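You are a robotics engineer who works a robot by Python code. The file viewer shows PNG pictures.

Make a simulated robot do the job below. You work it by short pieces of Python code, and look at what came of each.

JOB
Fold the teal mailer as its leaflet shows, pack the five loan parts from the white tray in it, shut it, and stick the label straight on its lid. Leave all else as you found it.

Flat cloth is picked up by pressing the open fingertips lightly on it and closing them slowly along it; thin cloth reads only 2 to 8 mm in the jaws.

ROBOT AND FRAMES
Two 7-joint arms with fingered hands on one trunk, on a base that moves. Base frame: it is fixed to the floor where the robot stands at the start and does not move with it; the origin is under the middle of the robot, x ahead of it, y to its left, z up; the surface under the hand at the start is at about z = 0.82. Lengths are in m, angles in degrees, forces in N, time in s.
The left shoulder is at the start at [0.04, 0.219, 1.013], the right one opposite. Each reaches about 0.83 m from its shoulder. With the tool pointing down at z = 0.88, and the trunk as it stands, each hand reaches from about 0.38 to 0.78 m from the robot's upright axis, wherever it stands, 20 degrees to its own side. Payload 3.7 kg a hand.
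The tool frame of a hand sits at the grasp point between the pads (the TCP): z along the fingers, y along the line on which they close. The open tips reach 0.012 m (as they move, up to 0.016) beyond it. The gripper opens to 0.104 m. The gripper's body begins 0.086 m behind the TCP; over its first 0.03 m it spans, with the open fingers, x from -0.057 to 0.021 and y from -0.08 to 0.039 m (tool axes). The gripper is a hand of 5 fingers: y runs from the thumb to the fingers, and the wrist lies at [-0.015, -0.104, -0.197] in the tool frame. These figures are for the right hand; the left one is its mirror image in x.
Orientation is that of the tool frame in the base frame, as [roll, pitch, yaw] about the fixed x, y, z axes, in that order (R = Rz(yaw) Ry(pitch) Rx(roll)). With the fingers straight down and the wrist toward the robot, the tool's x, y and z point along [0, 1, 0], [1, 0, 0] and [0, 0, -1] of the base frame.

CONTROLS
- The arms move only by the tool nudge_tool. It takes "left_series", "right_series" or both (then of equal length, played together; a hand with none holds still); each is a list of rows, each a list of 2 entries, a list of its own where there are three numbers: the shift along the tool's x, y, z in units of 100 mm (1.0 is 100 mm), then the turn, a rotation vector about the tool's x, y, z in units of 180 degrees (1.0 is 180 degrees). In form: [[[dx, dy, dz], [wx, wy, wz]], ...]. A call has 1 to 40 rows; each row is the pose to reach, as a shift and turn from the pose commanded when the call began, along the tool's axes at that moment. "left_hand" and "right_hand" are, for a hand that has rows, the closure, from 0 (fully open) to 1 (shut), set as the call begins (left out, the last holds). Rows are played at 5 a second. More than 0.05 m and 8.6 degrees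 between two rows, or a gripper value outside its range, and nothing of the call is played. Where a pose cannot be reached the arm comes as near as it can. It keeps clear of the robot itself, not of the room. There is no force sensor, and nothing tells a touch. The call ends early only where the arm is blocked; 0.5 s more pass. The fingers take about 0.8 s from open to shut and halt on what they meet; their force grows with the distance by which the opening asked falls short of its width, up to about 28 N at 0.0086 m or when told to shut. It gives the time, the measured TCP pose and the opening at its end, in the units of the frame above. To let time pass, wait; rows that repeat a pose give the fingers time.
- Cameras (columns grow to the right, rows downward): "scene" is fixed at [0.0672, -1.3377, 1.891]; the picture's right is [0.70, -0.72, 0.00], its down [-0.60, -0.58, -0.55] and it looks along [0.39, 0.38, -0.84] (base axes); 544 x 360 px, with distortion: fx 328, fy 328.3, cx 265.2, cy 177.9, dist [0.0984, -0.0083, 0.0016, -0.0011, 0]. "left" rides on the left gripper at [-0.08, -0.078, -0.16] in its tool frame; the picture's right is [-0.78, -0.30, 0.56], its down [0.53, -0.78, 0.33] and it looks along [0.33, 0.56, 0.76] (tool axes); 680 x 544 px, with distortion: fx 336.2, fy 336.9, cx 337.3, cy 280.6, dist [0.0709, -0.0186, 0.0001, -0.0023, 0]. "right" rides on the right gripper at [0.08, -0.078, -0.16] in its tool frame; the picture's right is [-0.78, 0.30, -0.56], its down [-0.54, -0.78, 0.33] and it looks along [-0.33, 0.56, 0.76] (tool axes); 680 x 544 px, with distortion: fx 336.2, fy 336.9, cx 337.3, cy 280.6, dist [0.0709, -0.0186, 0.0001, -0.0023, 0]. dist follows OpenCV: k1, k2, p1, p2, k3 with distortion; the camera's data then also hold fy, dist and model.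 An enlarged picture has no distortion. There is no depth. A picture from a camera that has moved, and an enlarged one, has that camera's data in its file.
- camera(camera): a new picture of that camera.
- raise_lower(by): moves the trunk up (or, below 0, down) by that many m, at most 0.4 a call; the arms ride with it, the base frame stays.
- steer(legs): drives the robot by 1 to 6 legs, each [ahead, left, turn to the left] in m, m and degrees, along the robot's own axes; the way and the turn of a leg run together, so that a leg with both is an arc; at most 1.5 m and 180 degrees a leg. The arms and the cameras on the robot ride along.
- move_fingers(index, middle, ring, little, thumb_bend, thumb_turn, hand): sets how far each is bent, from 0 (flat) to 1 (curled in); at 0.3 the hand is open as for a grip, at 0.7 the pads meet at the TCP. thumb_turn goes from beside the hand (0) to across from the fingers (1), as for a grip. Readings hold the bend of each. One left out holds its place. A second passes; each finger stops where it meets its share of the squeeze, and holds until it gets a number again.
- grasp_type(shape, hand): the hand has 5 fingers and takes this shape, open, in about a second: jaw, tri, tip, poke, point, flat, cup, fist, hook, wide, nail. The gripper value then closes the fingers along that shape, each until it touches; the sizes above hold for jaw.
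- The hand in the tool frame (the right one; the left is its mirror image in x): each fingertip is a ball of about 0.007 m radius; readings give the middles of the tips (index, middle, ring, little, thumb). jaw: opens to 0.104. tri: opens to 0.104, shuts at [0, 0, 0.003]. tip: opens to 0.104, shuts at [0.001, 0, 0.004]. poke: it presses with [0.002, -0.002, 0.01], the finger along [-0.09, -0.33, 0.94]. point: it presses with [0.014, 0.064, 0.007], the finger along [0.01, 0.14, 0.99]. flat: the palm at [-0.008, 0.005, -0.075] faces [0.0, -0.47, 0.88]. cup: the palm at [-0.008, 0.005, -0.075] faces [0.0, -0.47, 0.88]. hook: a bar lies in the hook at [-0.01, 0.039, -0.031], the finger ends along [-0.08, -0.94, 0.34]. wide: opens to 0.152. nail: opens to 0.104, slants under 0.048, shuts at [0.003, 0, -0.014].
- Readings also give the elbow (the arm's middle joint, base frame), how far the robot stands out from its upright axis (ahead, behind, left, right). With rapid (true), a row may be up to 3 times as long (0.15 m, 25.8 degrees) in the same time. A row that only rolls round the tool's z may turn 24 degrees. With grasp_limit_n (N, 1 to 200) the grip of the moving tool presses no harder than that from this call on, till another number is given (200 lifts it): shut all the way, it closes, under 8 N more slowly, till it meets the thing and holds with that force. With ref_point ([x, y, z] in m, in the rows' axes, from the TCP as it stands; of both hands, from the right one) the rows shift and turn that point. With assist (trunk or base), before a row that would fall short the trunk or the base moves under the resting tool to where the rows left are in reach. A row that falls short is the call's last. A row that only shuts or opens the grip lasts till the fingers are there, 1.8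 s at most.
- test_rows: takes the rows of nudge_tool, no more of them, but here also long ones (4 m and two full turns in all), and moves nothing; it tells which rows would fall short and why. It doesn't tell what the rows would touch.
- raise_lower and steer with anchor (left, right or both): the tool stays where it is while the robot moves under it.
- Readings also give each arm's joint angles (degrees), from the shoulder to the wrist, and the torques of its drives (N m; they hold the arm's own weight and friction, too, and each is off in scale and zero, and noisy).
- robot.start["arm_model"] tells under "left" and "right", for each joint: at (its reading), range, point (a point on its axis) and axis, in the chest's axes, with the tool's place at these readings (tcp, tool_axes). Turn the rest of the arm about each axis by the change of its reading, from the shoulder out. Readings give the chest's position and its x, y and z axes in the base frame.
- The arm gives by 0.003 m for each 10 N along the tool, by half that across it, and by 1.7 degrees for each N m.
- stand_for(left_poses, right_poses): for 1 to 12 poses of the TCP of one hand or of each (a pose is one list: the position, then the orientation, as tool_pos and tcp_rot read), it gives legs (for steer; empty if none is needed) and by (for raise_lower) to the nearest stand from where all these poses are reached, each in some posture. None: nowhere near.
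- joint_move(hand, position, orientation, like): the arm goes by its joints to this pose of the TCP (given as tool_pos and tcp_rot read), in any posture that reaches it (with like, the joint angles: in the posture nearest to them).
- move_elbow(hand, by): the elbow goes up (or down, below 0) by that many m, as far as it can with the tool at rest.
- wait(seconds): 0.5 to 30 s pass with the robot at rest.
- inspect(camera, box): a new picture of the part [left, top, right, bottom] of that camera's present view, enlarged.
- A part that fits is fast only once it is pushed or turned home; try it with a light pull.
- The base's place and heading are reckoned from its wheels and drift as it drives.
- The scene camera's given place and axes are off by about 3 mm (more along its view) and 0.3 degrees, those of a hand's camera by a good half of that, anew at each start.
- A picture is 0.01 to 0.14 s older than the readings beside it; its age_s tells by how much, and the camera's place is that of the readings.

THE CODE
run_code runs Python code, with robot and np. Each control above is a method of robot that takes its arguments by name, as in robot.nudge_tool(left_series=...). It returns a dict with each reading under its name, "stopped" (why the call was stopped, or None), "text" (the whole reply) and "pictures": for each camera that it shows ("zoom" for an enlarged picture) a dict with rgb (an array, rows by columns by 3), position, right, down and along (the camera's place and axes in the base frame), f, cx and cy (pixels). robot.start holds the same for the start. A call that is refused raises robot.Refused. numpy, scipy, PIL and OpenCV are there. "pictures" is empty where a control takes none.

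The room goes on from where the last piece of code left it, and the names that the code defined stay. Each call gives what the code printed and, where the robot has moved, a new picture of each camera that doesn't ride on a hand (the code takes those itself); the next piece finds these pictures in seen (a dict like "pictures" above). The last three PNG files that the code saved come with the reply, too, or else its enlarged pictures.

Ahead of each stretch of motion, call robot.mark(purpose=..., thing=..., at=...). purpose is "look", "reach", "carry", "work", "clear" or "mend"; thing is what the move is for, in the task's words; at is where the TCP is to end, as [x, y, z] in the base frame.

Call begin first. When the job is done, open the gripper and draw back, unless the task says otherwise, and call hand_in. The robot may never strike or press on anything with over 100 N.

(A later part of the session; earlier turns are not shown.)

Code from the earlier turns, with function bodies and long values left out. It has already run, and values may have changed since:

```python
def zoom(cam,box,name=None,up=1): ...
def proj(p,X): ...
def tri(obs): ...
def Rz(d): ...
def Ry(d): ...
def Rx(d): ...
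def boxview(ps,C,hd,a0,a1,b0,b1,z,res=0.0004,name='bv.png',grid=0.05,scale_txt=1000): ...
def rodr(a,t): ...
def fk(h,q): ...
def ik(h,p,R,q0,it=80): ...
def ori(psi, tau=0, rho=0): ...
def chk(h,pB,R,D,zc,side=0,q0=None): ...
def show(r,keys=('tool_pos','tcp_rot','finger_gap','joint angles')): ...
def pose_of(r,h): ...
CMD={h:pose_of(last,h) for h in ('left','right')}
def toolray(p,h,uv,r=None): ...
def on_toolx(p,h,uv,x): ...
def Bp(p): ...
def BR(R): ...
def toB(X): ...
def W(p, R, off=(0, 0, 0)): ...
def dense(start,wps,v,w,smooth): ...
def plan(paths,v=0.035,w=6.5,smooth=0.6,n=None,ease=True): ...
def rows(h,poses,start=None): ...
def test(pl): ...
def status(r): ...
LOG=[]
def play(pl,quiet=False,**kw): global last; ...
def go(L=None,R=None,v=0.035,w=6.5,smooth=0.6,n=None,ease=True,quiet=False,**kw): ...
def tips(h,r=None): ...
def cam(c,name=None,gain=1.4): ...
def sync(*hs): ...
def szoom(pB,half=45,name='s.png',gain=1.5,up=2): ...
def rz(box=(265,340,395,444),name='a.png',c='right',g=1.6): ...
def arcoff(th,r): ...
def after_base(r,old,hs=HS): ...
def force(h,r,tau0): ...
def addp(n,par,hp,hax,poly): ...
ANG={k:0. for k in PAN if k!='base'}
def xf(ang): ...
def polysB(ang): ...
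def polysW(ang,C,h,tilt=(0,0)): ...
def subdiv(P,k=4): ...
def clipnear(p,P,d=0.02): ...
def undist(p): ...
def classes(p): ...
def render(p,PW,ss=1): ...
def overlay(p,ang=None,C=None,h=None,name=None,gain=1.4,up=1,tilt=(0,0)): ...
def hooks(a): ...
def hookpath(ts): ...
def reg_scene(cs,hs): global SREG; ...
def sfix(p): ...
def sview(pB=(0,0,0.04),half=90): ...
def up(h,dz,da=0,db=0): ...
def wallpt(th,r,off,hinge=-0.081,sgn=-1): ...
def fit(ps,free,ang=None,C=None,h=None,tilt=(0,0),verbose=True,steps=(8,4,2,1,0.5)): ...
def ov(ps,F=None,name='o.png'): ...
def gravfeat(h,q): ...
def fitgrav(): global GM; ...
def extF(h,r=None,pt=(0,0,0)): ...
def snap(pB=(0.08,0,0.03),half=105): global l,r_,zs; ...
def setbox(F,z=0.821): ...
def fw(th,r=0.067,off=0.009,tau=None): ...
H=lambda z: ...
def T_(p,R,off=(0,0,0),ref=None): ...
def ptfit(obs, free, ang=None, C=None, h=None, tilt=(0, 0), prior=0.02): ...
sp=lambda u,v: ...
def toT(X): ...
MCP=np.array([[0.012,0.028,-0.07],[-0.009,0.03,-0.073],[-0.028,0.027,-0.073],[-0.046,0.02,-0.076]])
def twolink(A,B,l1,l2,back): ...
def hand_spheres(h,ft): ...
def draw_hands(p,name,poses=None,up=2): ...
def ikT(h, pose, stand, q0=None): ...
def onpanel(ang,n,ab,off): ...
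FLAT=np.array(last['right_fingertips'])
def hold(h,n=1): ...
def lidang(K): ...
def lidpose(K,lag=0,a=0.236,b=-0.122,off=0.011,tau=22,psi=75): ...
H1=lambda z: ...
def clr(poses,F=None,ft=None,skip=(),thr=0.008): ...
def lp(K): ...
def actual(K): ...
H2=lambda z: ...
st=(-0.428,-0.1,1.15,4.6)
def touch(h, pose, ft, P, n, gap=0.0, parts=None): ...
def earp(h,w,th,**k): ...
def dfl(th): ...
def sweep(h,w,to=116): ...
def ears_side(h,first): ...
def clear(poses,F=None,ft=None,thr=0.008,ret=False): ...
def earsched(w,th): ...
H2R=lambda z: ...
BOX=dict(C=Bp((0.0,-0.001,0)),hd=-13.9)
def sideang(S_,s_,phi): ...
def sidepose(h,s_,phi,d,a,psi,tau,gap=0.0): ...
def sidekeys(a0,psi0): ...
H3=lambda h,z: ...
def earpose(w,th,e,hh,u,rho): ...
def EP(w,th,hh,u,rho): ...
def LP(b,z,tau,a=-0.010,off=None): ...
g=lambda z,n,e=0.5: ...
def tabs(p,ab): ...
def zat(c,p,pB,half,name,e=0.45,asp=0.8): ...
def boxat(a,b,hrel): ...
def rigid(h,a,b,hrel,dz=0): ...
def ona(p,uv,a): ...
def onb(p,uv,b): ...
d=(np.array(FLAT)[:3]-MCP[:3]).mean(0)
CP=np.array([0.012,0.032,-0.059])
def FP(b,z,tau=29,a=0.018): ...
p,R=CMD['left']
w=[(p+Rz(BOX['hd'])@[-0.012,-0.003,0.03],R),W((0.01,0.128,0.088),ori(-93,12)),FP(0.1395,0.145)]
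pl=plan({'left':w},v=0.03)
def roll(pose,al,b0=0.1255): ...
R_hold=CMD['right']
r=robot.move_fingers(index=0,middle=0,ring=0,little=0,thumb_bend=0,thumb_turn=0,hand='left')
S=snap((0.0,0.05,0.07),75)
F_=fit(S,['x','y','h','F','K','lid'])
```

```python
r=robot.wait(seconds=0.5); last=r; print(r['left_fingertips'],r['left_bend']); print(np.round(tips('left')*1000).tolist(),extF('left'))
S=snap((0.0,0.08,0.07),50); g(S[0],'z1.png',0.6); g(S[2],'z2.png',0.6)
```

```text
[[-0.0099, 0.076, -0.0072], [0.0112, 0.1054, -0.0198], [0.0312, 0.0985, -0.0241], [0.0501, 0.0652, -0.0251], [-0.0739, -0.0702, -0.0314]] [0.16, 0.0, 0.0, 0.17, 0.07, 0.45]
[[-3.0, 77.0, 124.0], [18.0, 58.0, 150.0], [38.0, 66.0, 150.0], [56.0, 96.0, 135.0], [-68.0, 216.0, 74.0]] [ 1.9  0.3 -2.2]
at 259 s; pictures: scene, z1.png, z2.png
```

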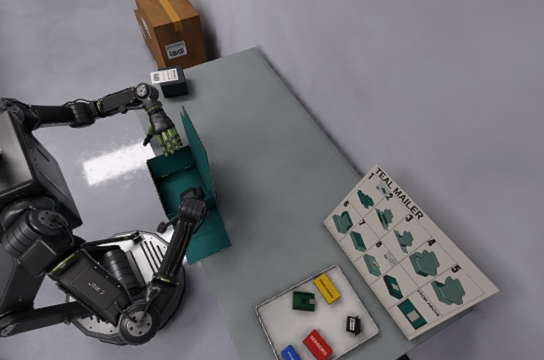

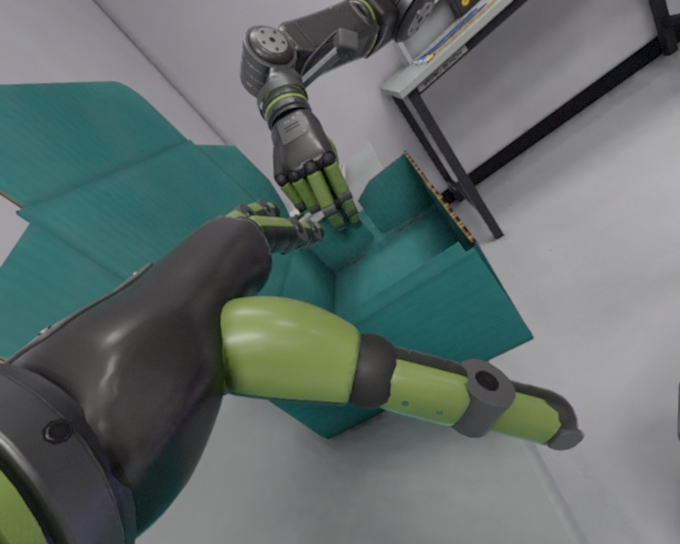

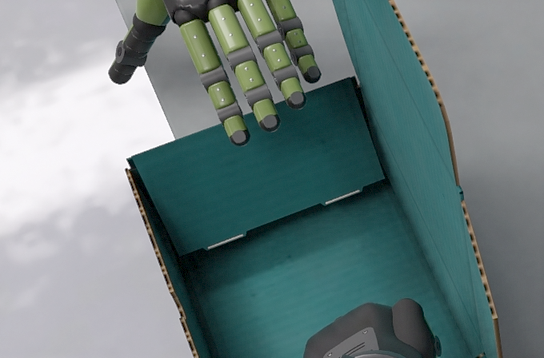

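```python
setbox((dict(F=87,K=87,lid=1),F_[1],F_[2]))
pl=plan({'right':[roll(R_hold,5),roll(R_hold,10),roll(R_hold,14)],'left':[FP(0.1395,0.115),FP(0.1395,0.093)]},v=0.015,w=4); print(len(pl['left']),test(pl)[:60])
r=play(pl); print(r['left_fingertips'],r['left_bend']); print(np.round(tips('left')*1000).tolist(),extF('left'),extF('right'))
def rolledF(al,an=None):
    c=Bp((0,0.1255,0)); Rd=BR(Rx(-al))@Rz(BOX['hd']).T
    return (an or dict(ANG),c+Rd@(BOX['C']-c),BOX['hd'],(0,-al))
Fr=rolledF(14)
S=snap((0.0,0.05,0.07),75); F_=fit(S,['x','y','z','h','p','q'],C=Fr[1],tilt=Fr[3]); ov(S,F_); print(np.round(toB(polysW(*F_)['base'])*1000).tolist(),np.round(toB(polysW(*F_)['rL'])*1000).tolist())
```

```text
6 every row is in reach
left fingertips at the last pose, as n
t=261.1 
  l B [  5.7 138.3  27.2] err [-0.3 -0.6  1.3] 0.3deg gap 0.1684 q [ 31  29 -30  90 102 -78 -69] elb z 0.9167
  r B [  18.6 -115.   113.1] err [ 0.8 -0.1 -1.8] 0.5deg gap 0.0 q [ 52  51 -41 120  80 -90 -35] elb z 1.032
[[-0.0118, 0.0983, -0.0274], [0.0112, 0.1054, -0.0198], [0.0312, 0.0985, -0.0241], [0.0545, 0.0772, -0.0371], [-0.1066, -0.0455, -0.0902]] [0.0, 0.0, 0.0, 0.0, 0.03, 0.0]
[[-6.0, 66.0, 99.0], [17.0, 56.0, 96.0], [37.0, 64.0, 96.0], [60.0, 89.0, 97.0], [-101.0, 222.0, 84.0]] [ 2.  -0.1 -3.3] [-0.6  1.3  0.7]
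fit loss 7665/224694 C in B [ 0.5  3.7 29.6] hd -20.06 tilt [ -0.7 -14.4] {}
[[-81.0, -116.0, 62.0], [81.0, -117.0, 61.0], [82.0, 124.0, -1.0], [-80.0, 125.0, 0.0]] [[-76.0, 147.0, 76.0], [-76.0, 143.0, 81.0], [80.0, 142.0, 79.0], [80.0, 146.0, 74.0]]
at 261 s; pictures: scene, o.png
```

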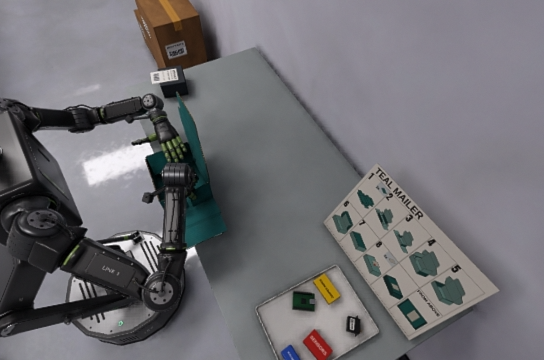

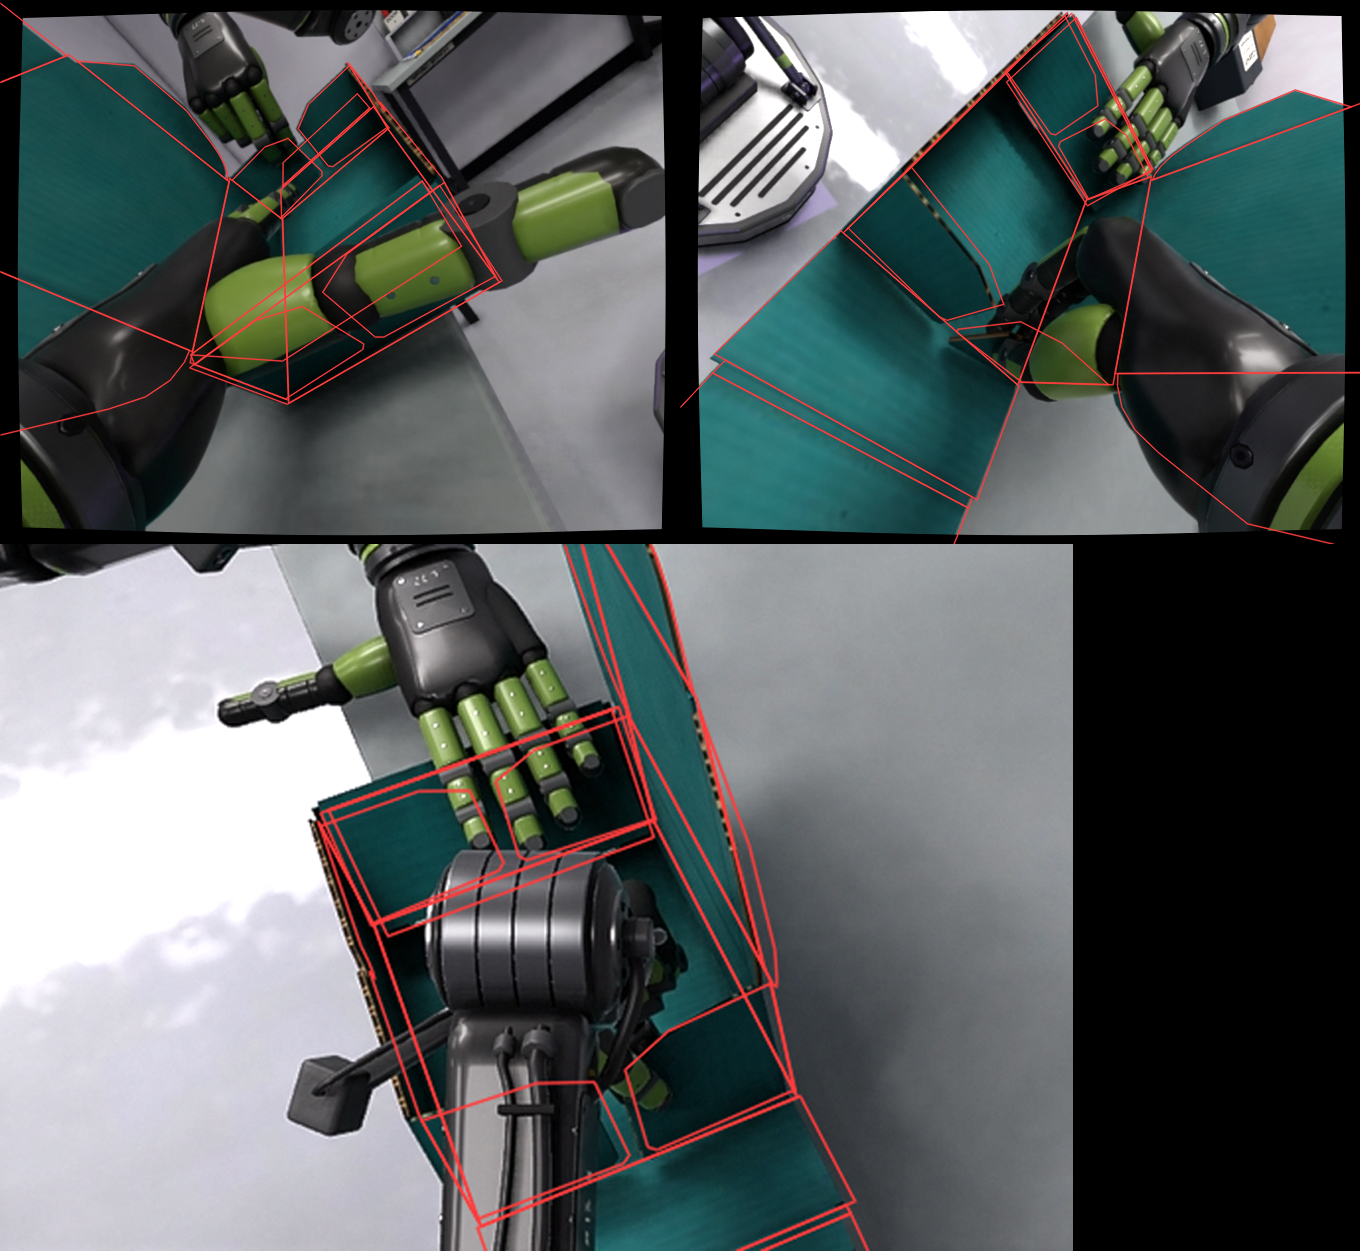

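```python
Fr=F_
def onF(F,p): return F[1]+Rz(F[2])@Ry(-F[3][0])@Rx(F[3][1])@np.array(p)
def look_tabs(F):
    r_=cam('right'); 
    u,v=proj(r_,onF(F,(-0.02,0.117,0.035)))[0]; z=zoom('right',[u-75,max(0,v-75),u+75,max(0,v-75)+120]); g(z,'z1.png',0.4)
    u,v=proj(r_,onF(F,(-0.04,0.117,0.004)))[0]; z=zoom('right',[u-28,v-22,u+28,v+23]); g(z,'z2.png',0.33)
    z=sview(toB(onF(F,(-0.06,0.121,0.075))),8); g(z,'z3.png',0.5)
def cpos(): p,R=pose_of(last,'left'); return np.round(toB(p+R@CP)*1000,1)
r=go(L=[FP(0.141,0.073)],n=3,ease=False); print(cpos(),extF('left',pt=CP),extF('right'),r['left_bend']); look_tabs(Fr)
```

```text
t=262.2 
  l B [  5.2 139.9   8.7] err [-0.8 -0.5  2.8] 0.6deg gap 0.1675 q [ 30  29 -31  88 101 -78 -73] elb z 0.9113
  r B [  18.6 -114.8  113.1] err [ 0.7  0.1 -1.8] 0.5deg gap 0.0 q [ 52  51 -41 120  80 -90 -35] elb z 1.032
[ 16.8 141.   75.9] [ 2.4 -0.6 -5.8] [ 0.5  0.9 -0.4] [0.0, 0.0, 0.0, 0.0, 0.04, 0.0]
at 262 s; pictures: scene, z1.png, z2.png, z3.png
```

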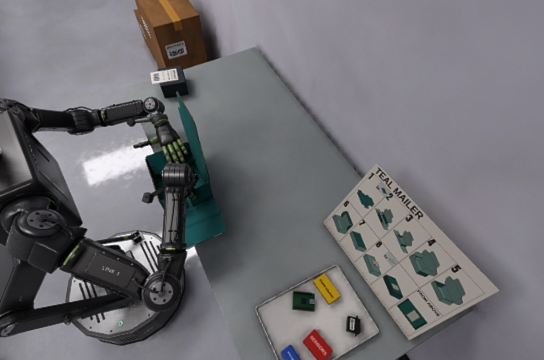

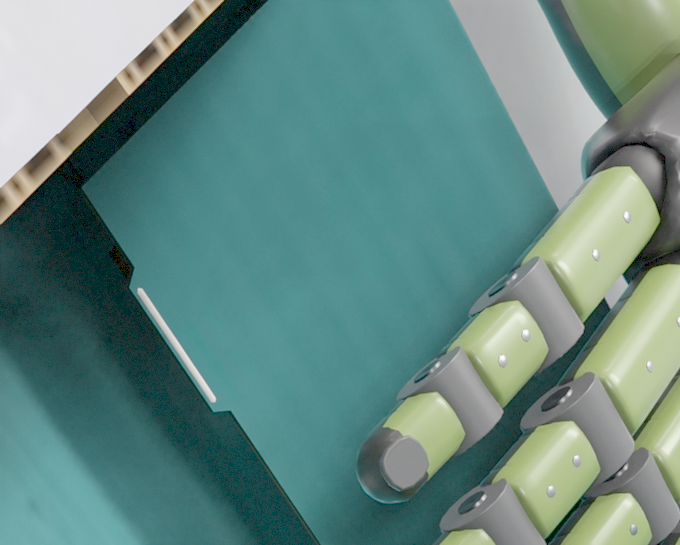

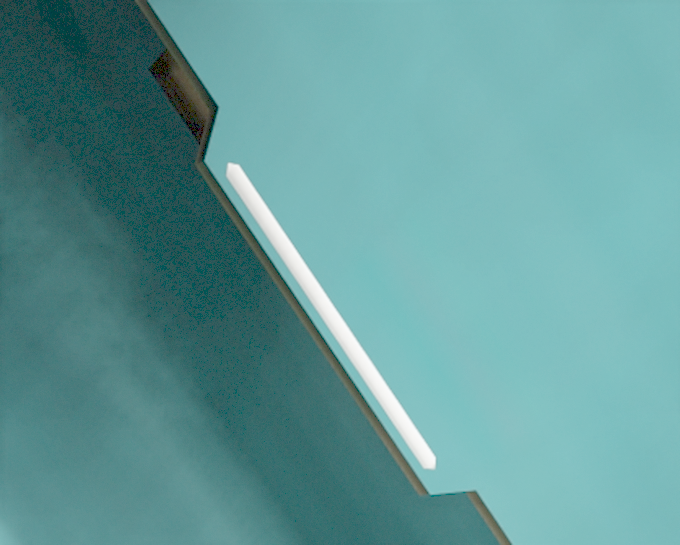

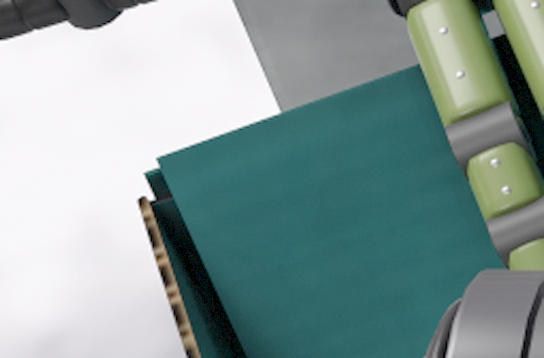

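```python
S=snap((0.0,0.09,0.06),45); g(S[0],'z1.png',0.6); g(S[1],'z2.png',0.55); g(S[2],'z3.png',0.55)
```

```text
at 262 s; pictures: z1.png, z2.png, z3.png
```

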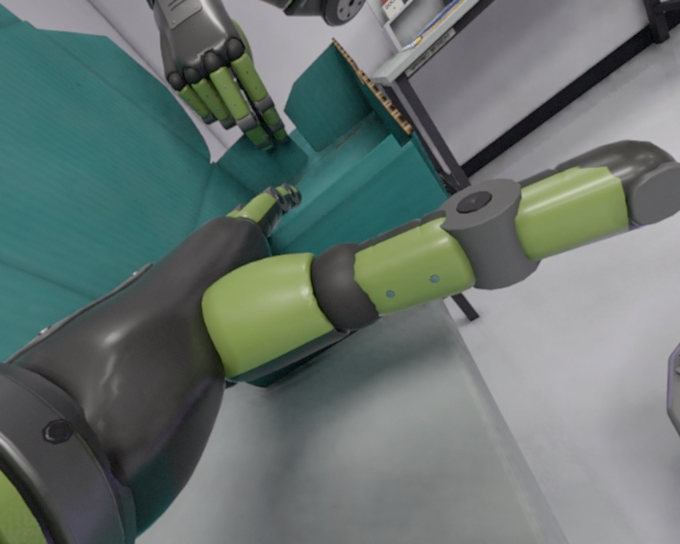

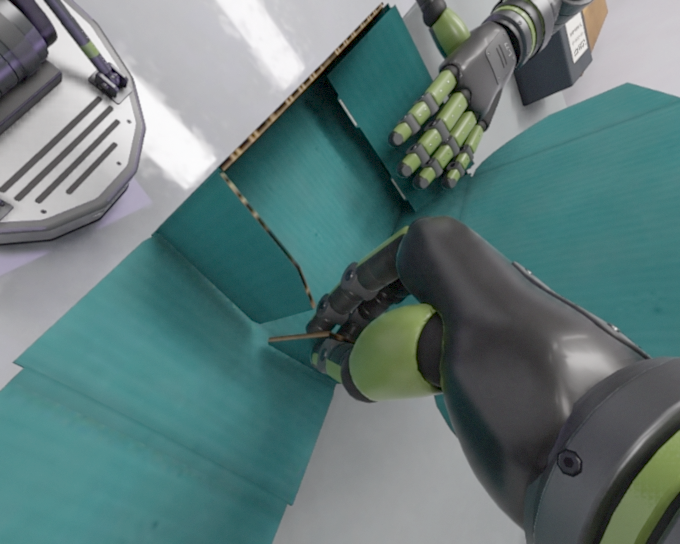

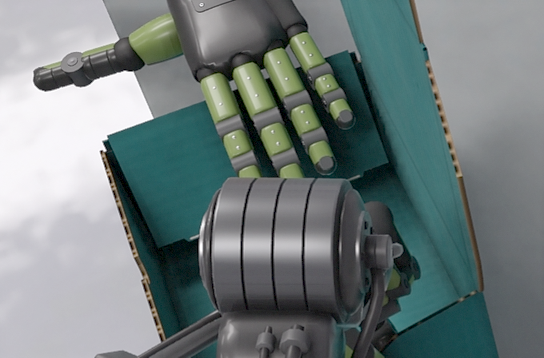

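```python
obs=[(S[1],'iL',(-75.5,285.5),(326,77)),(S[1],'iL',(75.5,285.5),(412,211)),(S[1],'iL',(-78,209.5),(394,5)),(S[1],'F',(-159,122),(383,3)),(S[1],'F',(-159,-122),(222,167)),
(S[1],'sR',(-82.5,-203.5),(14,361)),(S[1],'sR',(82.5,-203.5),(292,504)),
(S[2],'iL',(-75.5,285.5),(158,247)),(S[2],'iL',(75.5,285.5),(389,162)),(S[2],'iL',(-78,209.5),(108,136)),(S[2],'iL',(78,209.5),(349,51)),(S[2],'F',(-159,122),(102,152)),(S[2],'sL',(-82.5,203.5),(103,141)),
(S[0],'sL',(-82.5,203.5),(413,138)),(S[0],'iL',(-78,209.5),(392,134)),(S[0],'F',(-159,-122),(333,41)),(S[0],'base',(82.5,125.5),(266,386))]
an=dict(ANG); an.update(sL=85,rL=55,iL=85)
Fx=ptfit(obs,['x','y','z','h','p','q','F','sL','rL','iL'],ang=an,C=Fr[1],h=Fr[2],tilt=Fr[3]); ov(S,Fx)
print(np.round(toB(polysW(*Fx)['base'])*1000).tolist(),np.round(toB(polysW(*Fx)['rL'])*1000).tolist(),np.round(toB(polysW(*Fx)['iL'])*1000).tolist())
```

```text
res mm [2.3 3.4 3.9 4.  1.1 0.8 0.7 3.9 1.7 2.5 0.8 1.9 1.1 1.2 2.1 2.3 1.3] C in B [-0.4  2.7 29.4] hd -19.54 tilt [ -0.5 -13.3] {'F': 87.2, 'sL': 84.1, 'rL': 55.4, 'iL': 93.1}
[[-81.0, -119.0, 60.0], [81.0, -118.0, 58.0], [80.0, 124.0, 1.0], [-82.0, 124.0, 2.0]] [[-79.0, 150.0, 77.0], [-79.0, 146.0, 82.0], [77.0, 147.0, 81.0], [77.0, 150.0, 76.0]] [[-79.0, 146.0, 82.0], [-76.0, 87.0, 34.0], [75.0, 88.0, 32.0], [77.0, 147.0, 81.0]]
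at 262 s; pictures: o.png
```

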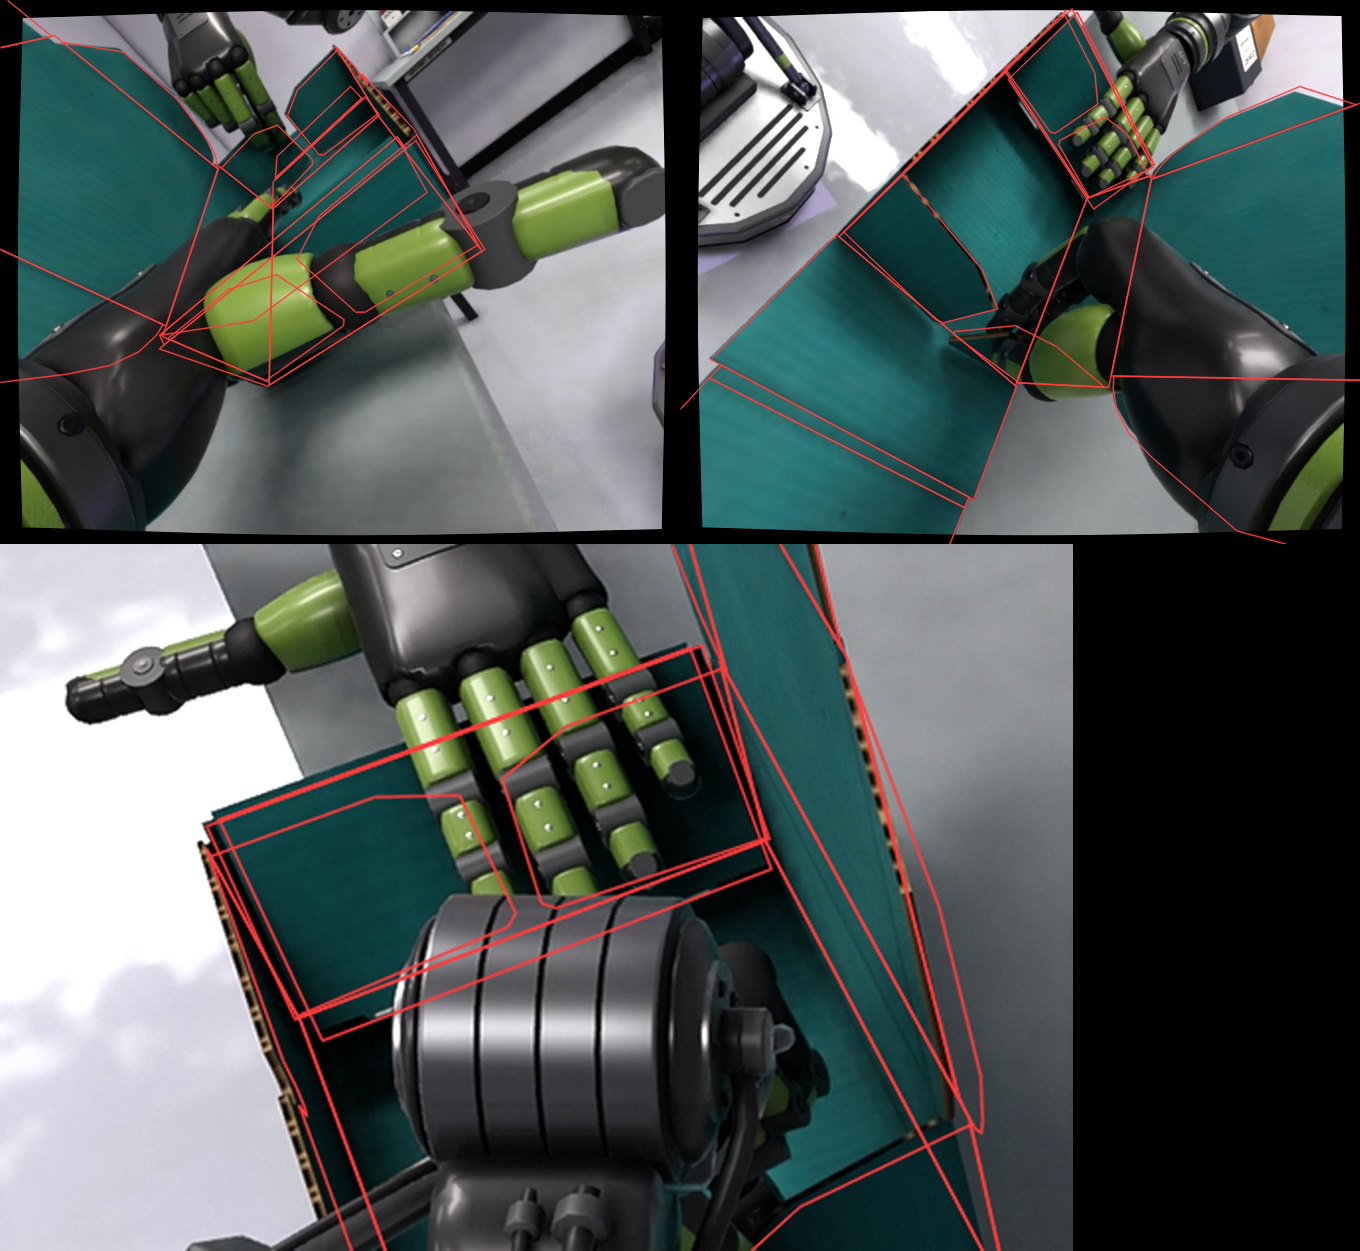

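```python
L0=CMD['left']
def unrollL(f,dz):
    p,R=roll(L0,-14*f); c=p+R@CP; R2=BR(ori(-90,29-7*f)); return (c-R2@CP+[0,0,dz],R2)
pl=plan({'right':[roll(R_hold,9),roll(R_hold,4),R_hold],'left':[unrollL(5/14,-0.001),unrollL(10/14,-0.002),unrollL(1,-0.004)]},v=0.015,w=3.5); print(len(pl['left']),test(pl)[:60])
r=play(pl); print(cpos(),extF('left',pt=CP),extF('right'))
S=snap((0.0,0.09,0.06),45); an=dict(ANG); an.update(sL=84,rL=60,iL=85); g(S[0],'z1.png',0.6); g(S[1],'z2.png',0.55); g(S[2],'z3.png',0.55)
```

```text
6 every row is in reach
left fingertips at the last pose, as n
t=263.9 
  l B [  8.3 129.   11.1] err [ 2.3 -1.4  7.2] 1.0deg gap 0.1677 q [ 33  28 -35  91  95 -77 -66] elb z 0.9203
  r B [  18.9 -135.8   53.5] err [ 1.1 -0.2  0.2] 0.7deg gap 0.0 q [ 31  61 -34 117  88 -67 -52] elb z 1.0183
[ 19.4 122.2  78. ] [ -4.4   2.5 -17.1] [ 0.4  0.4 -2.3]
at 264 s; pictures: scene, z1.png, z2.png, z3.png
```

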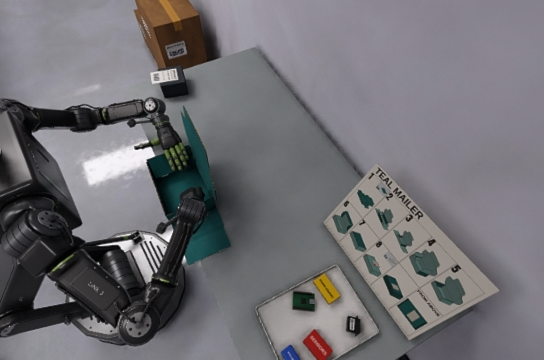

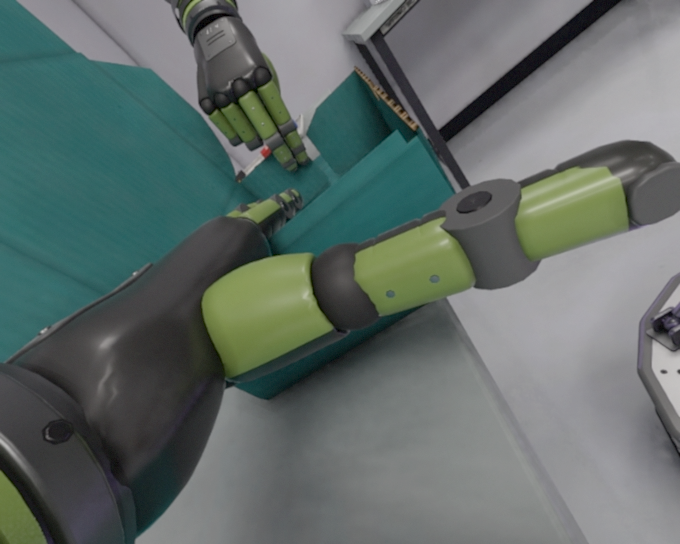

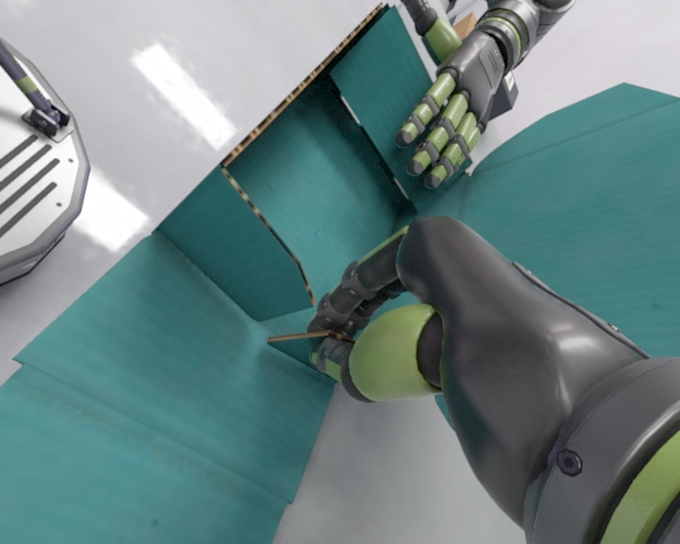

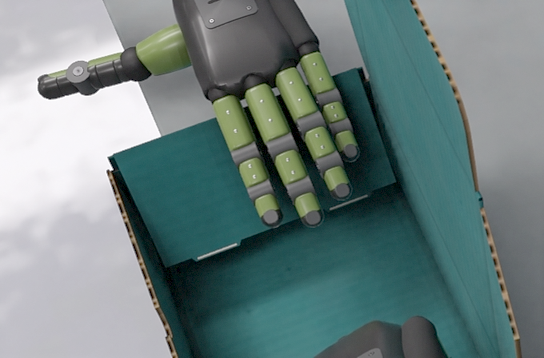

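```python
def state():
    global S
    S=snap((0.0,0.09,0.06),45); g(S[2],'z3.png',0.55)
    z=sview((-0.07,0.125,0.076),7); g(z,'z2.png',0.5)
    z=zoom('right',[310,0,430,96]); g(z,'z1.png',0.45)
    print(cpos(),extF('left',pt=CP),extF('right'),last['left_bend'])
r=go(L=[up('left',-0.010,0,0.003)],n=3,ease=False); state()
```

```text
t=265.1 
  l B [  7.  130.3   6.8] err [ 1.  -3.1 12.9] 1.2deg gap 0.1675 q [ 33  29 -34  90  95 -77 -67] elb z 0.9203
  r B [  17.9 -137.    54.2] err [ 0.1 -1.4  0.9] 0.8deg gap 0.0 q [ 31  61 -34 117  88 -67 -52] elb z 1.0147
[ 17.8 123.5  73.8] [ -2.2   4.1 -27.1] [-3.   0.6 -1.3] [0.0, 0.0, 0.0, 0.0, 0.04, 0.0]
at 265 s; pictures: scene, z3.png, z2.png, z1.png
```

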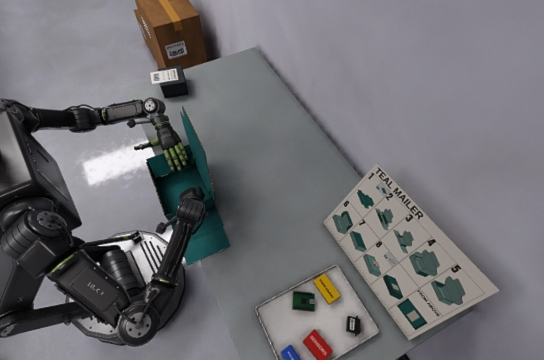

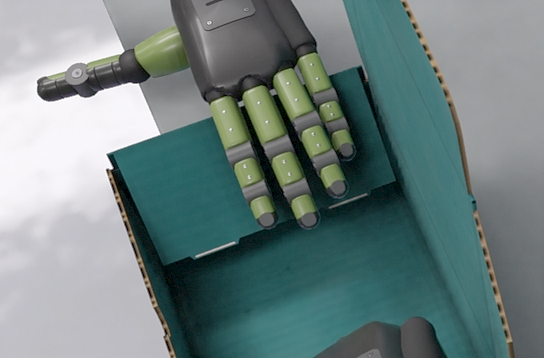

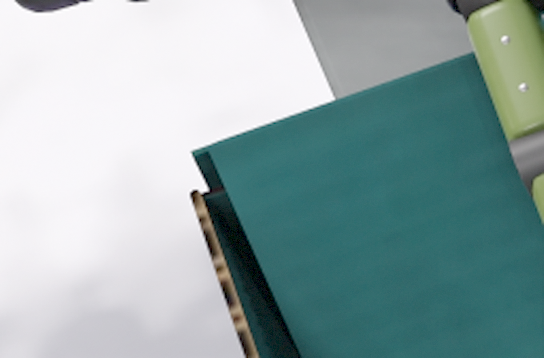

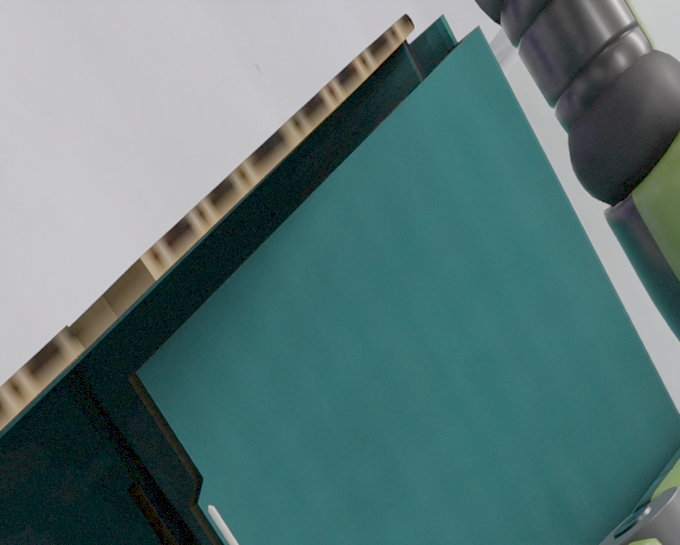

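```python
zr=zoom('right',[310,0,430,96])
obs=[(zr,'iL',(-75.5,285.5),(136,374)),(zr,'iL',(-78,209.5),(477,27)),(zr,'F',(-159,122),(409,17)),(zr,'sL',(-82.5,203.5),(444,15)),(S[1],'F',(-159,-122),(222,166)),
(S[1],'sR',(-82.5,-203.5),(14,360)),(S[1],'sR',(82.5,-203.5),(292,503)),
(S[2],'iL',(-75.5,285.5),(166,265)),(S[2],'iL',(75.5,285.5),(396,181)),(S[2],'iL',(-78,209.5),(113,152)),(S[2],'iL',(78,209.5),(357,67)),(S[2],'F',(-159,122),(109,170))]
an=dict(ANG); an.update(sL=84,rL=52,iL=90)
Fx=ptfit(obs,['x','y','h','F','sL','iL'],ang=an)
print(np.round(toB(polysW(*Fx)['iL'])*1000).tolist())
for a,b in (((136,374),(166,265)),((477,27),(113,152))): X,e=tri([(zr,a),(S[2],b)]); print(np.round(toB(X)*1000,1),np.round(e,4))
print(np.round(tips('left')*1000).tolist()); F_=fit(S,['x','y','h','F','K','lid'],ang=Fx[0]); ov(S,F_)
```

```text
res mm [0.5 2.7 2.3 2.8 2.6 1.2 1.  1.6 1.5 2.  1.3 4.3] C in B [-1.5 -1.8  0. ] hd -19.82 tilt [0 0] {'F': 87.1, 'sL': 80.3, 'iL': 86.7}
[[-79.0, 132.0, 83.0], [-77.0, 73.0, 35.0], [74.0, 73.0, 35.0], [77.0, 132.0, 83.0]]
[-76.9  75.6  34.3] [0.0006 0.0006]
[-79.9 138.5  78.6] [0.0004 0.0004]
[[-7.0, 50.0, 68.0], [17.0, 41.0, 66.0], [38.0, 48.0, 73.0], [53.0, 73.0, 77.0], [-101.0, 207.0, 70.0]]
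fit loss 4158/260474 C in B [-3.4 -1.1  0. ] hd -19.71 tilt [0 0] {'F': 88.0, 'K': 84.5, 'lid': 4.5}
at 265 s; pictures: o.png
```

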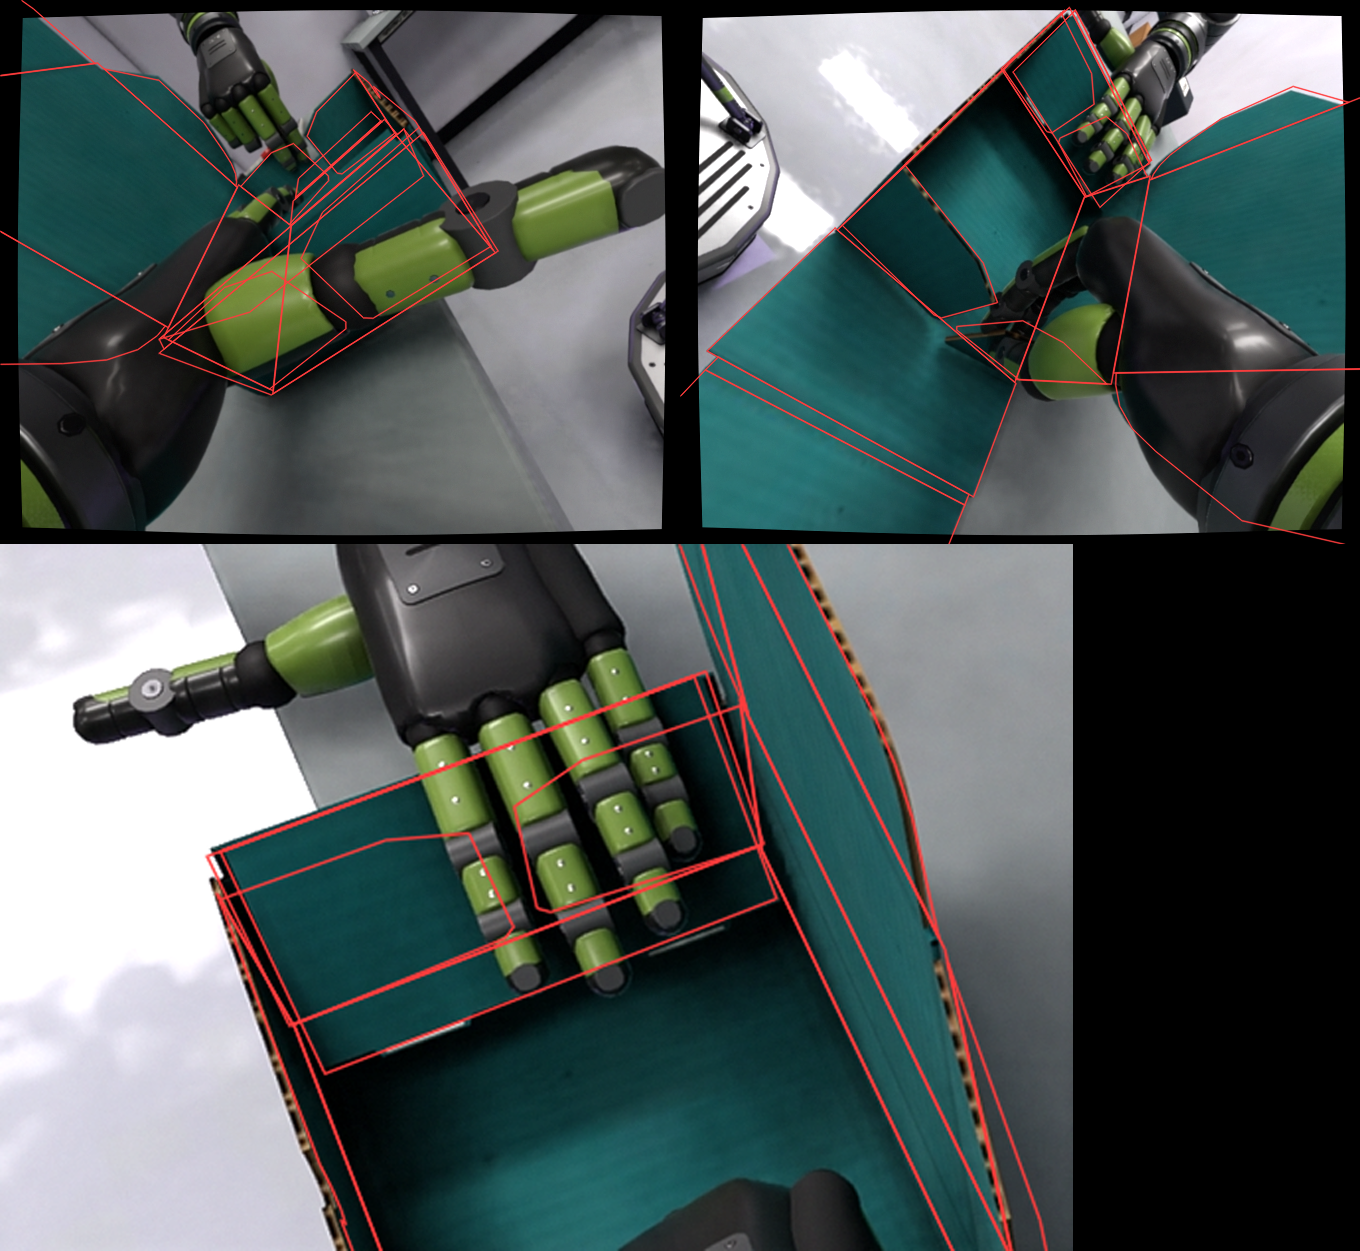

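```python
setbox((dict(F=87,K=86,lid=2,sL=80,rL=52,iL=87),Bp((-0.0025,-0.0015,0)),-19.8))
p,R=pose_of(last,'left'); PV=R.T@(Bp((0.02,0.1355,0.081))-p); print('pivot',PV.round(4))
pv_cmd=toB(CMD['left'][0]+CMD['left'][1]@PV); print(pv_cmd.round(4))
def LPv(b,z,tau): return W((pv_cmd[0],b,z),ori(-90,tau),PV)
FT=np.array(FLAT); mt=FT[1]
def RF(b,z,tau=5,a=-0.019): return W((a,b,z),ori(90,tau),mt)
pre=W((-0.02,-0.065,0.108),ori(90,3))
ins=[RF(0.02,0.075),RF(0.035,0.035),RF(0.06,0.019),RF(0.09,0.019)]
Lft=np.array(last['left_fingertips'])
Lm=pose_of(last,'left'); Lm2=W((0.02,0.1355,0.081),ori(-90,31),PV)
pl=plan({'right':[up('right',0.035),W((0.005,-0.11,0.105),ori(91,0,-5)),pre]+ins},v=0.03); print(len(pl['right']),test(pl)[:60])
for p_ in pl['right'][4:]: print(np.round(toB(p_[0]+p_[1]@mt)*1000),clr({'right':p_,'left':Lm2},ft={'right':FT},thr=0.008,skip=('l.',)))
print(ikT('left',LPv(0.123,0.07,47),st)); print(clr({'left':W((0.02,0.1215,0.083),ori(-90,47),PV)},thr=0.015))
```

```text
pivot [ 0.0118  0.0251 -0.0697]
[0.0203 0.1378 0.0679]
11 every row is in reach
right fingertips at the last pose, as 
[ -8.  32. 122.] 
[-14.  29. 100.] L.index/R.middle:17
[-18.  25.  74.] L.middle/R.ring:16
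[-19.  32.  47.] r.thumb/F:4
[-19.  51.  28.] r.thumb/F:3
[-19.  77.  20.] r.thumb/F:2 r.index/iL:5 r.middle/iL:4 r.ring/iL:5
[-19.  90.  19.] r.thumb/F:2 r.index/iL:-2 r.middle/iL:-2 r.ring/iL:-1 L.middle/R.little:14
err 0.000 mg  36 q [ 25  18 -26  77 109 -79 -85] elbz 0.88 wrist [0.46 0.22 0.88]
l.palm/eFL:9 l.index/eFL:10 l.palm/eKL:-1 l.index/eKL:12 l.middle/eKL:7 l.ring/eKL:0 l.little/eKL:0 l.palm/sL:-11 l.index/sL:9 l.middle/sL:10 l.ring/sL:7 l.little/sL:-1 l.palm/rL:-15 l.index/rL:4 l.middle/rL:4 l.ring/rL:2 l.little/rL:-6 l.palm/iL:-15 l.index/iL:0 l.middle/iL:2 l.ring/iL:-1 l.little/iL:-7
at 265 s; pictures: scene
```

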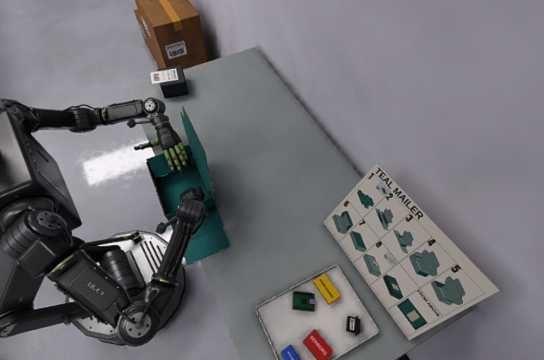

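```python
def RF(b,z,tau=5,a=-0.010): return W((a,b,z),ori(90,tau),mt)
pre=W((-0.015,-0.075,0.108),ori(90,3))
robot.mark(purpose='mend',thing='left inner wall of the teal mailer, to open it and refold it',at=list(map(float,RF(0.084,0.017)[0])))
r=play({'right':hold('right',1)},right_hand=0.72,quiet=True)
pl=plan({'right':[up('right',0.035),W((0.005,-0.11,0.102),ori(91,0,-5)),pre],'left':[LPv(0.1378,0.0695,30)]},v=0.03); r=play(pl)
r=robot.grasp_type(shape='flat',hand='right'); last=r; LOG.append(r); print(r['right_bend'],r['right_fingertips'])
print(extF('left',pt=PV)); S=snap((0.0,0.04,0.05),70); F_=fit(S,['x','y','h','F','K','lid']); ov(S,F_)
```

```text
t=269.2 
  l B [  8.6 125.8   8.9] err [ 0.1  1.2 12.3] 1.7deg gap 0.1707 q [ 30  27 -31  87 101 -76 -74] elb z 0.9079
  r B [-12.7 -75.5 107.8] err [ 2.3 -0.5 -0.2] 0.6deg gap 0.0315 q [ 43  52 -37 119  92 -79 -31] elb z 1.0113
[0.03, 0.03, 0.07, 0.12, 0.34, 0.18] [[0.0119, 0.0933, -0.022], [-0.0108, 0.1025, -0.0147], [-0.0318, 0.09, -0.017], [-0.056, 0.0695, -0.0298], [0.0448, 0.0539, -0.0457]]
[  1.5  -2.7 -22.3]
fit loss 9832/196097 C in B [0.7 7.5 0. ] hd -20.00 tilt [0 0] {'F': 86.7, 'K': 85.9, 'lid': 3.0}
at 270 s; pictures: scene, o.png
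```

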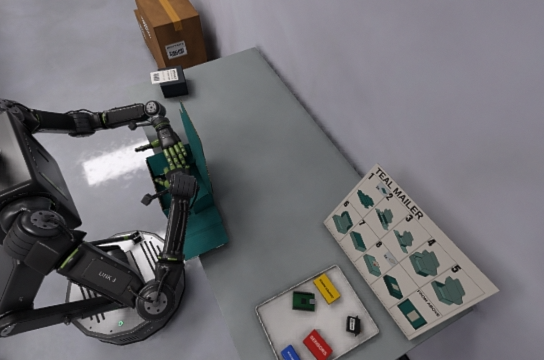

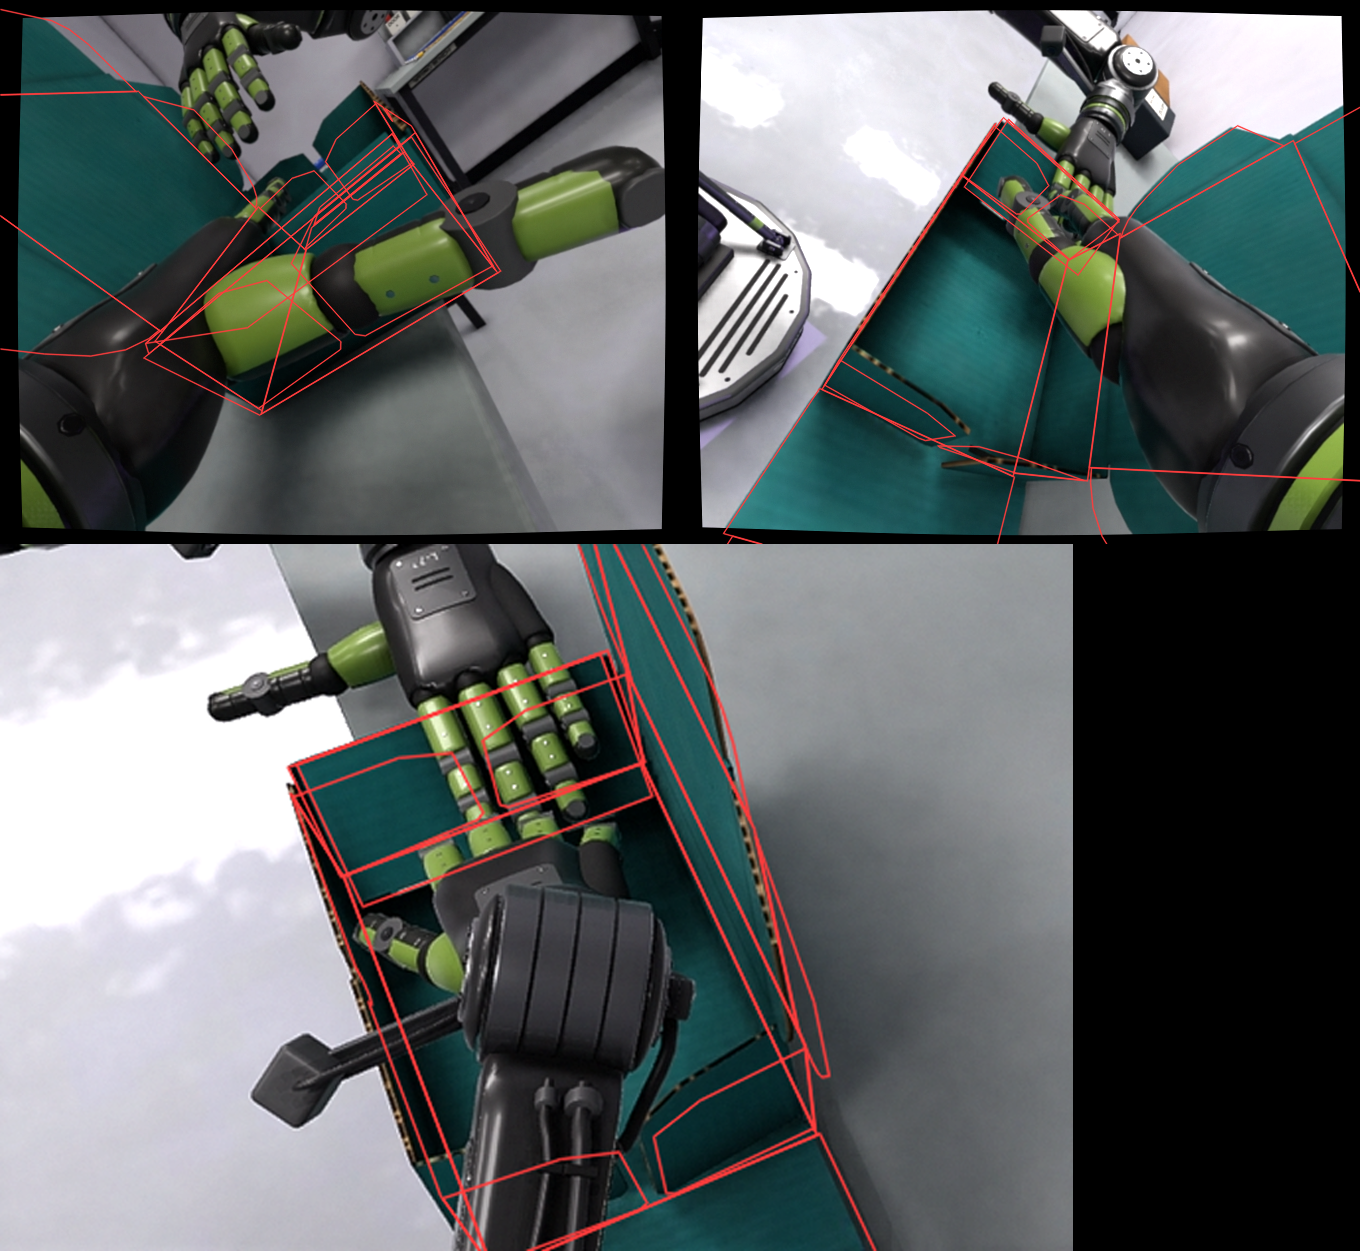

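```python
Fr=rolledF(5); F_=fit(S,['x','y','z','h','p','q','F','K'],C=Fr[1],tilt=Fr[3])
zr=zoom('right',[240,90,440,250]); g(zr,'z1.png',0.45); zs=sview((0,0.09,0.05),40); g(zs,'z2.png',0.5); ov(S,F_)
print(np.round(toB(polysW(*F_)['base'])*1000).tolist())
```

```text
fit loss 3498/196097 C in B [ 0.2  0.7 10.8] hd -20.43 tilt [-0.5 -5.3] {'F': 86.0, 'K': 86.5}
[[-82.0, -122.0, 24.0], [80.0, -124.0, 23.0], [82.0, 124.0, -0.0], [-80.0, 126.0, 1.0]]
at 270 s; pictures: z1.png, z2.png, o.png
```

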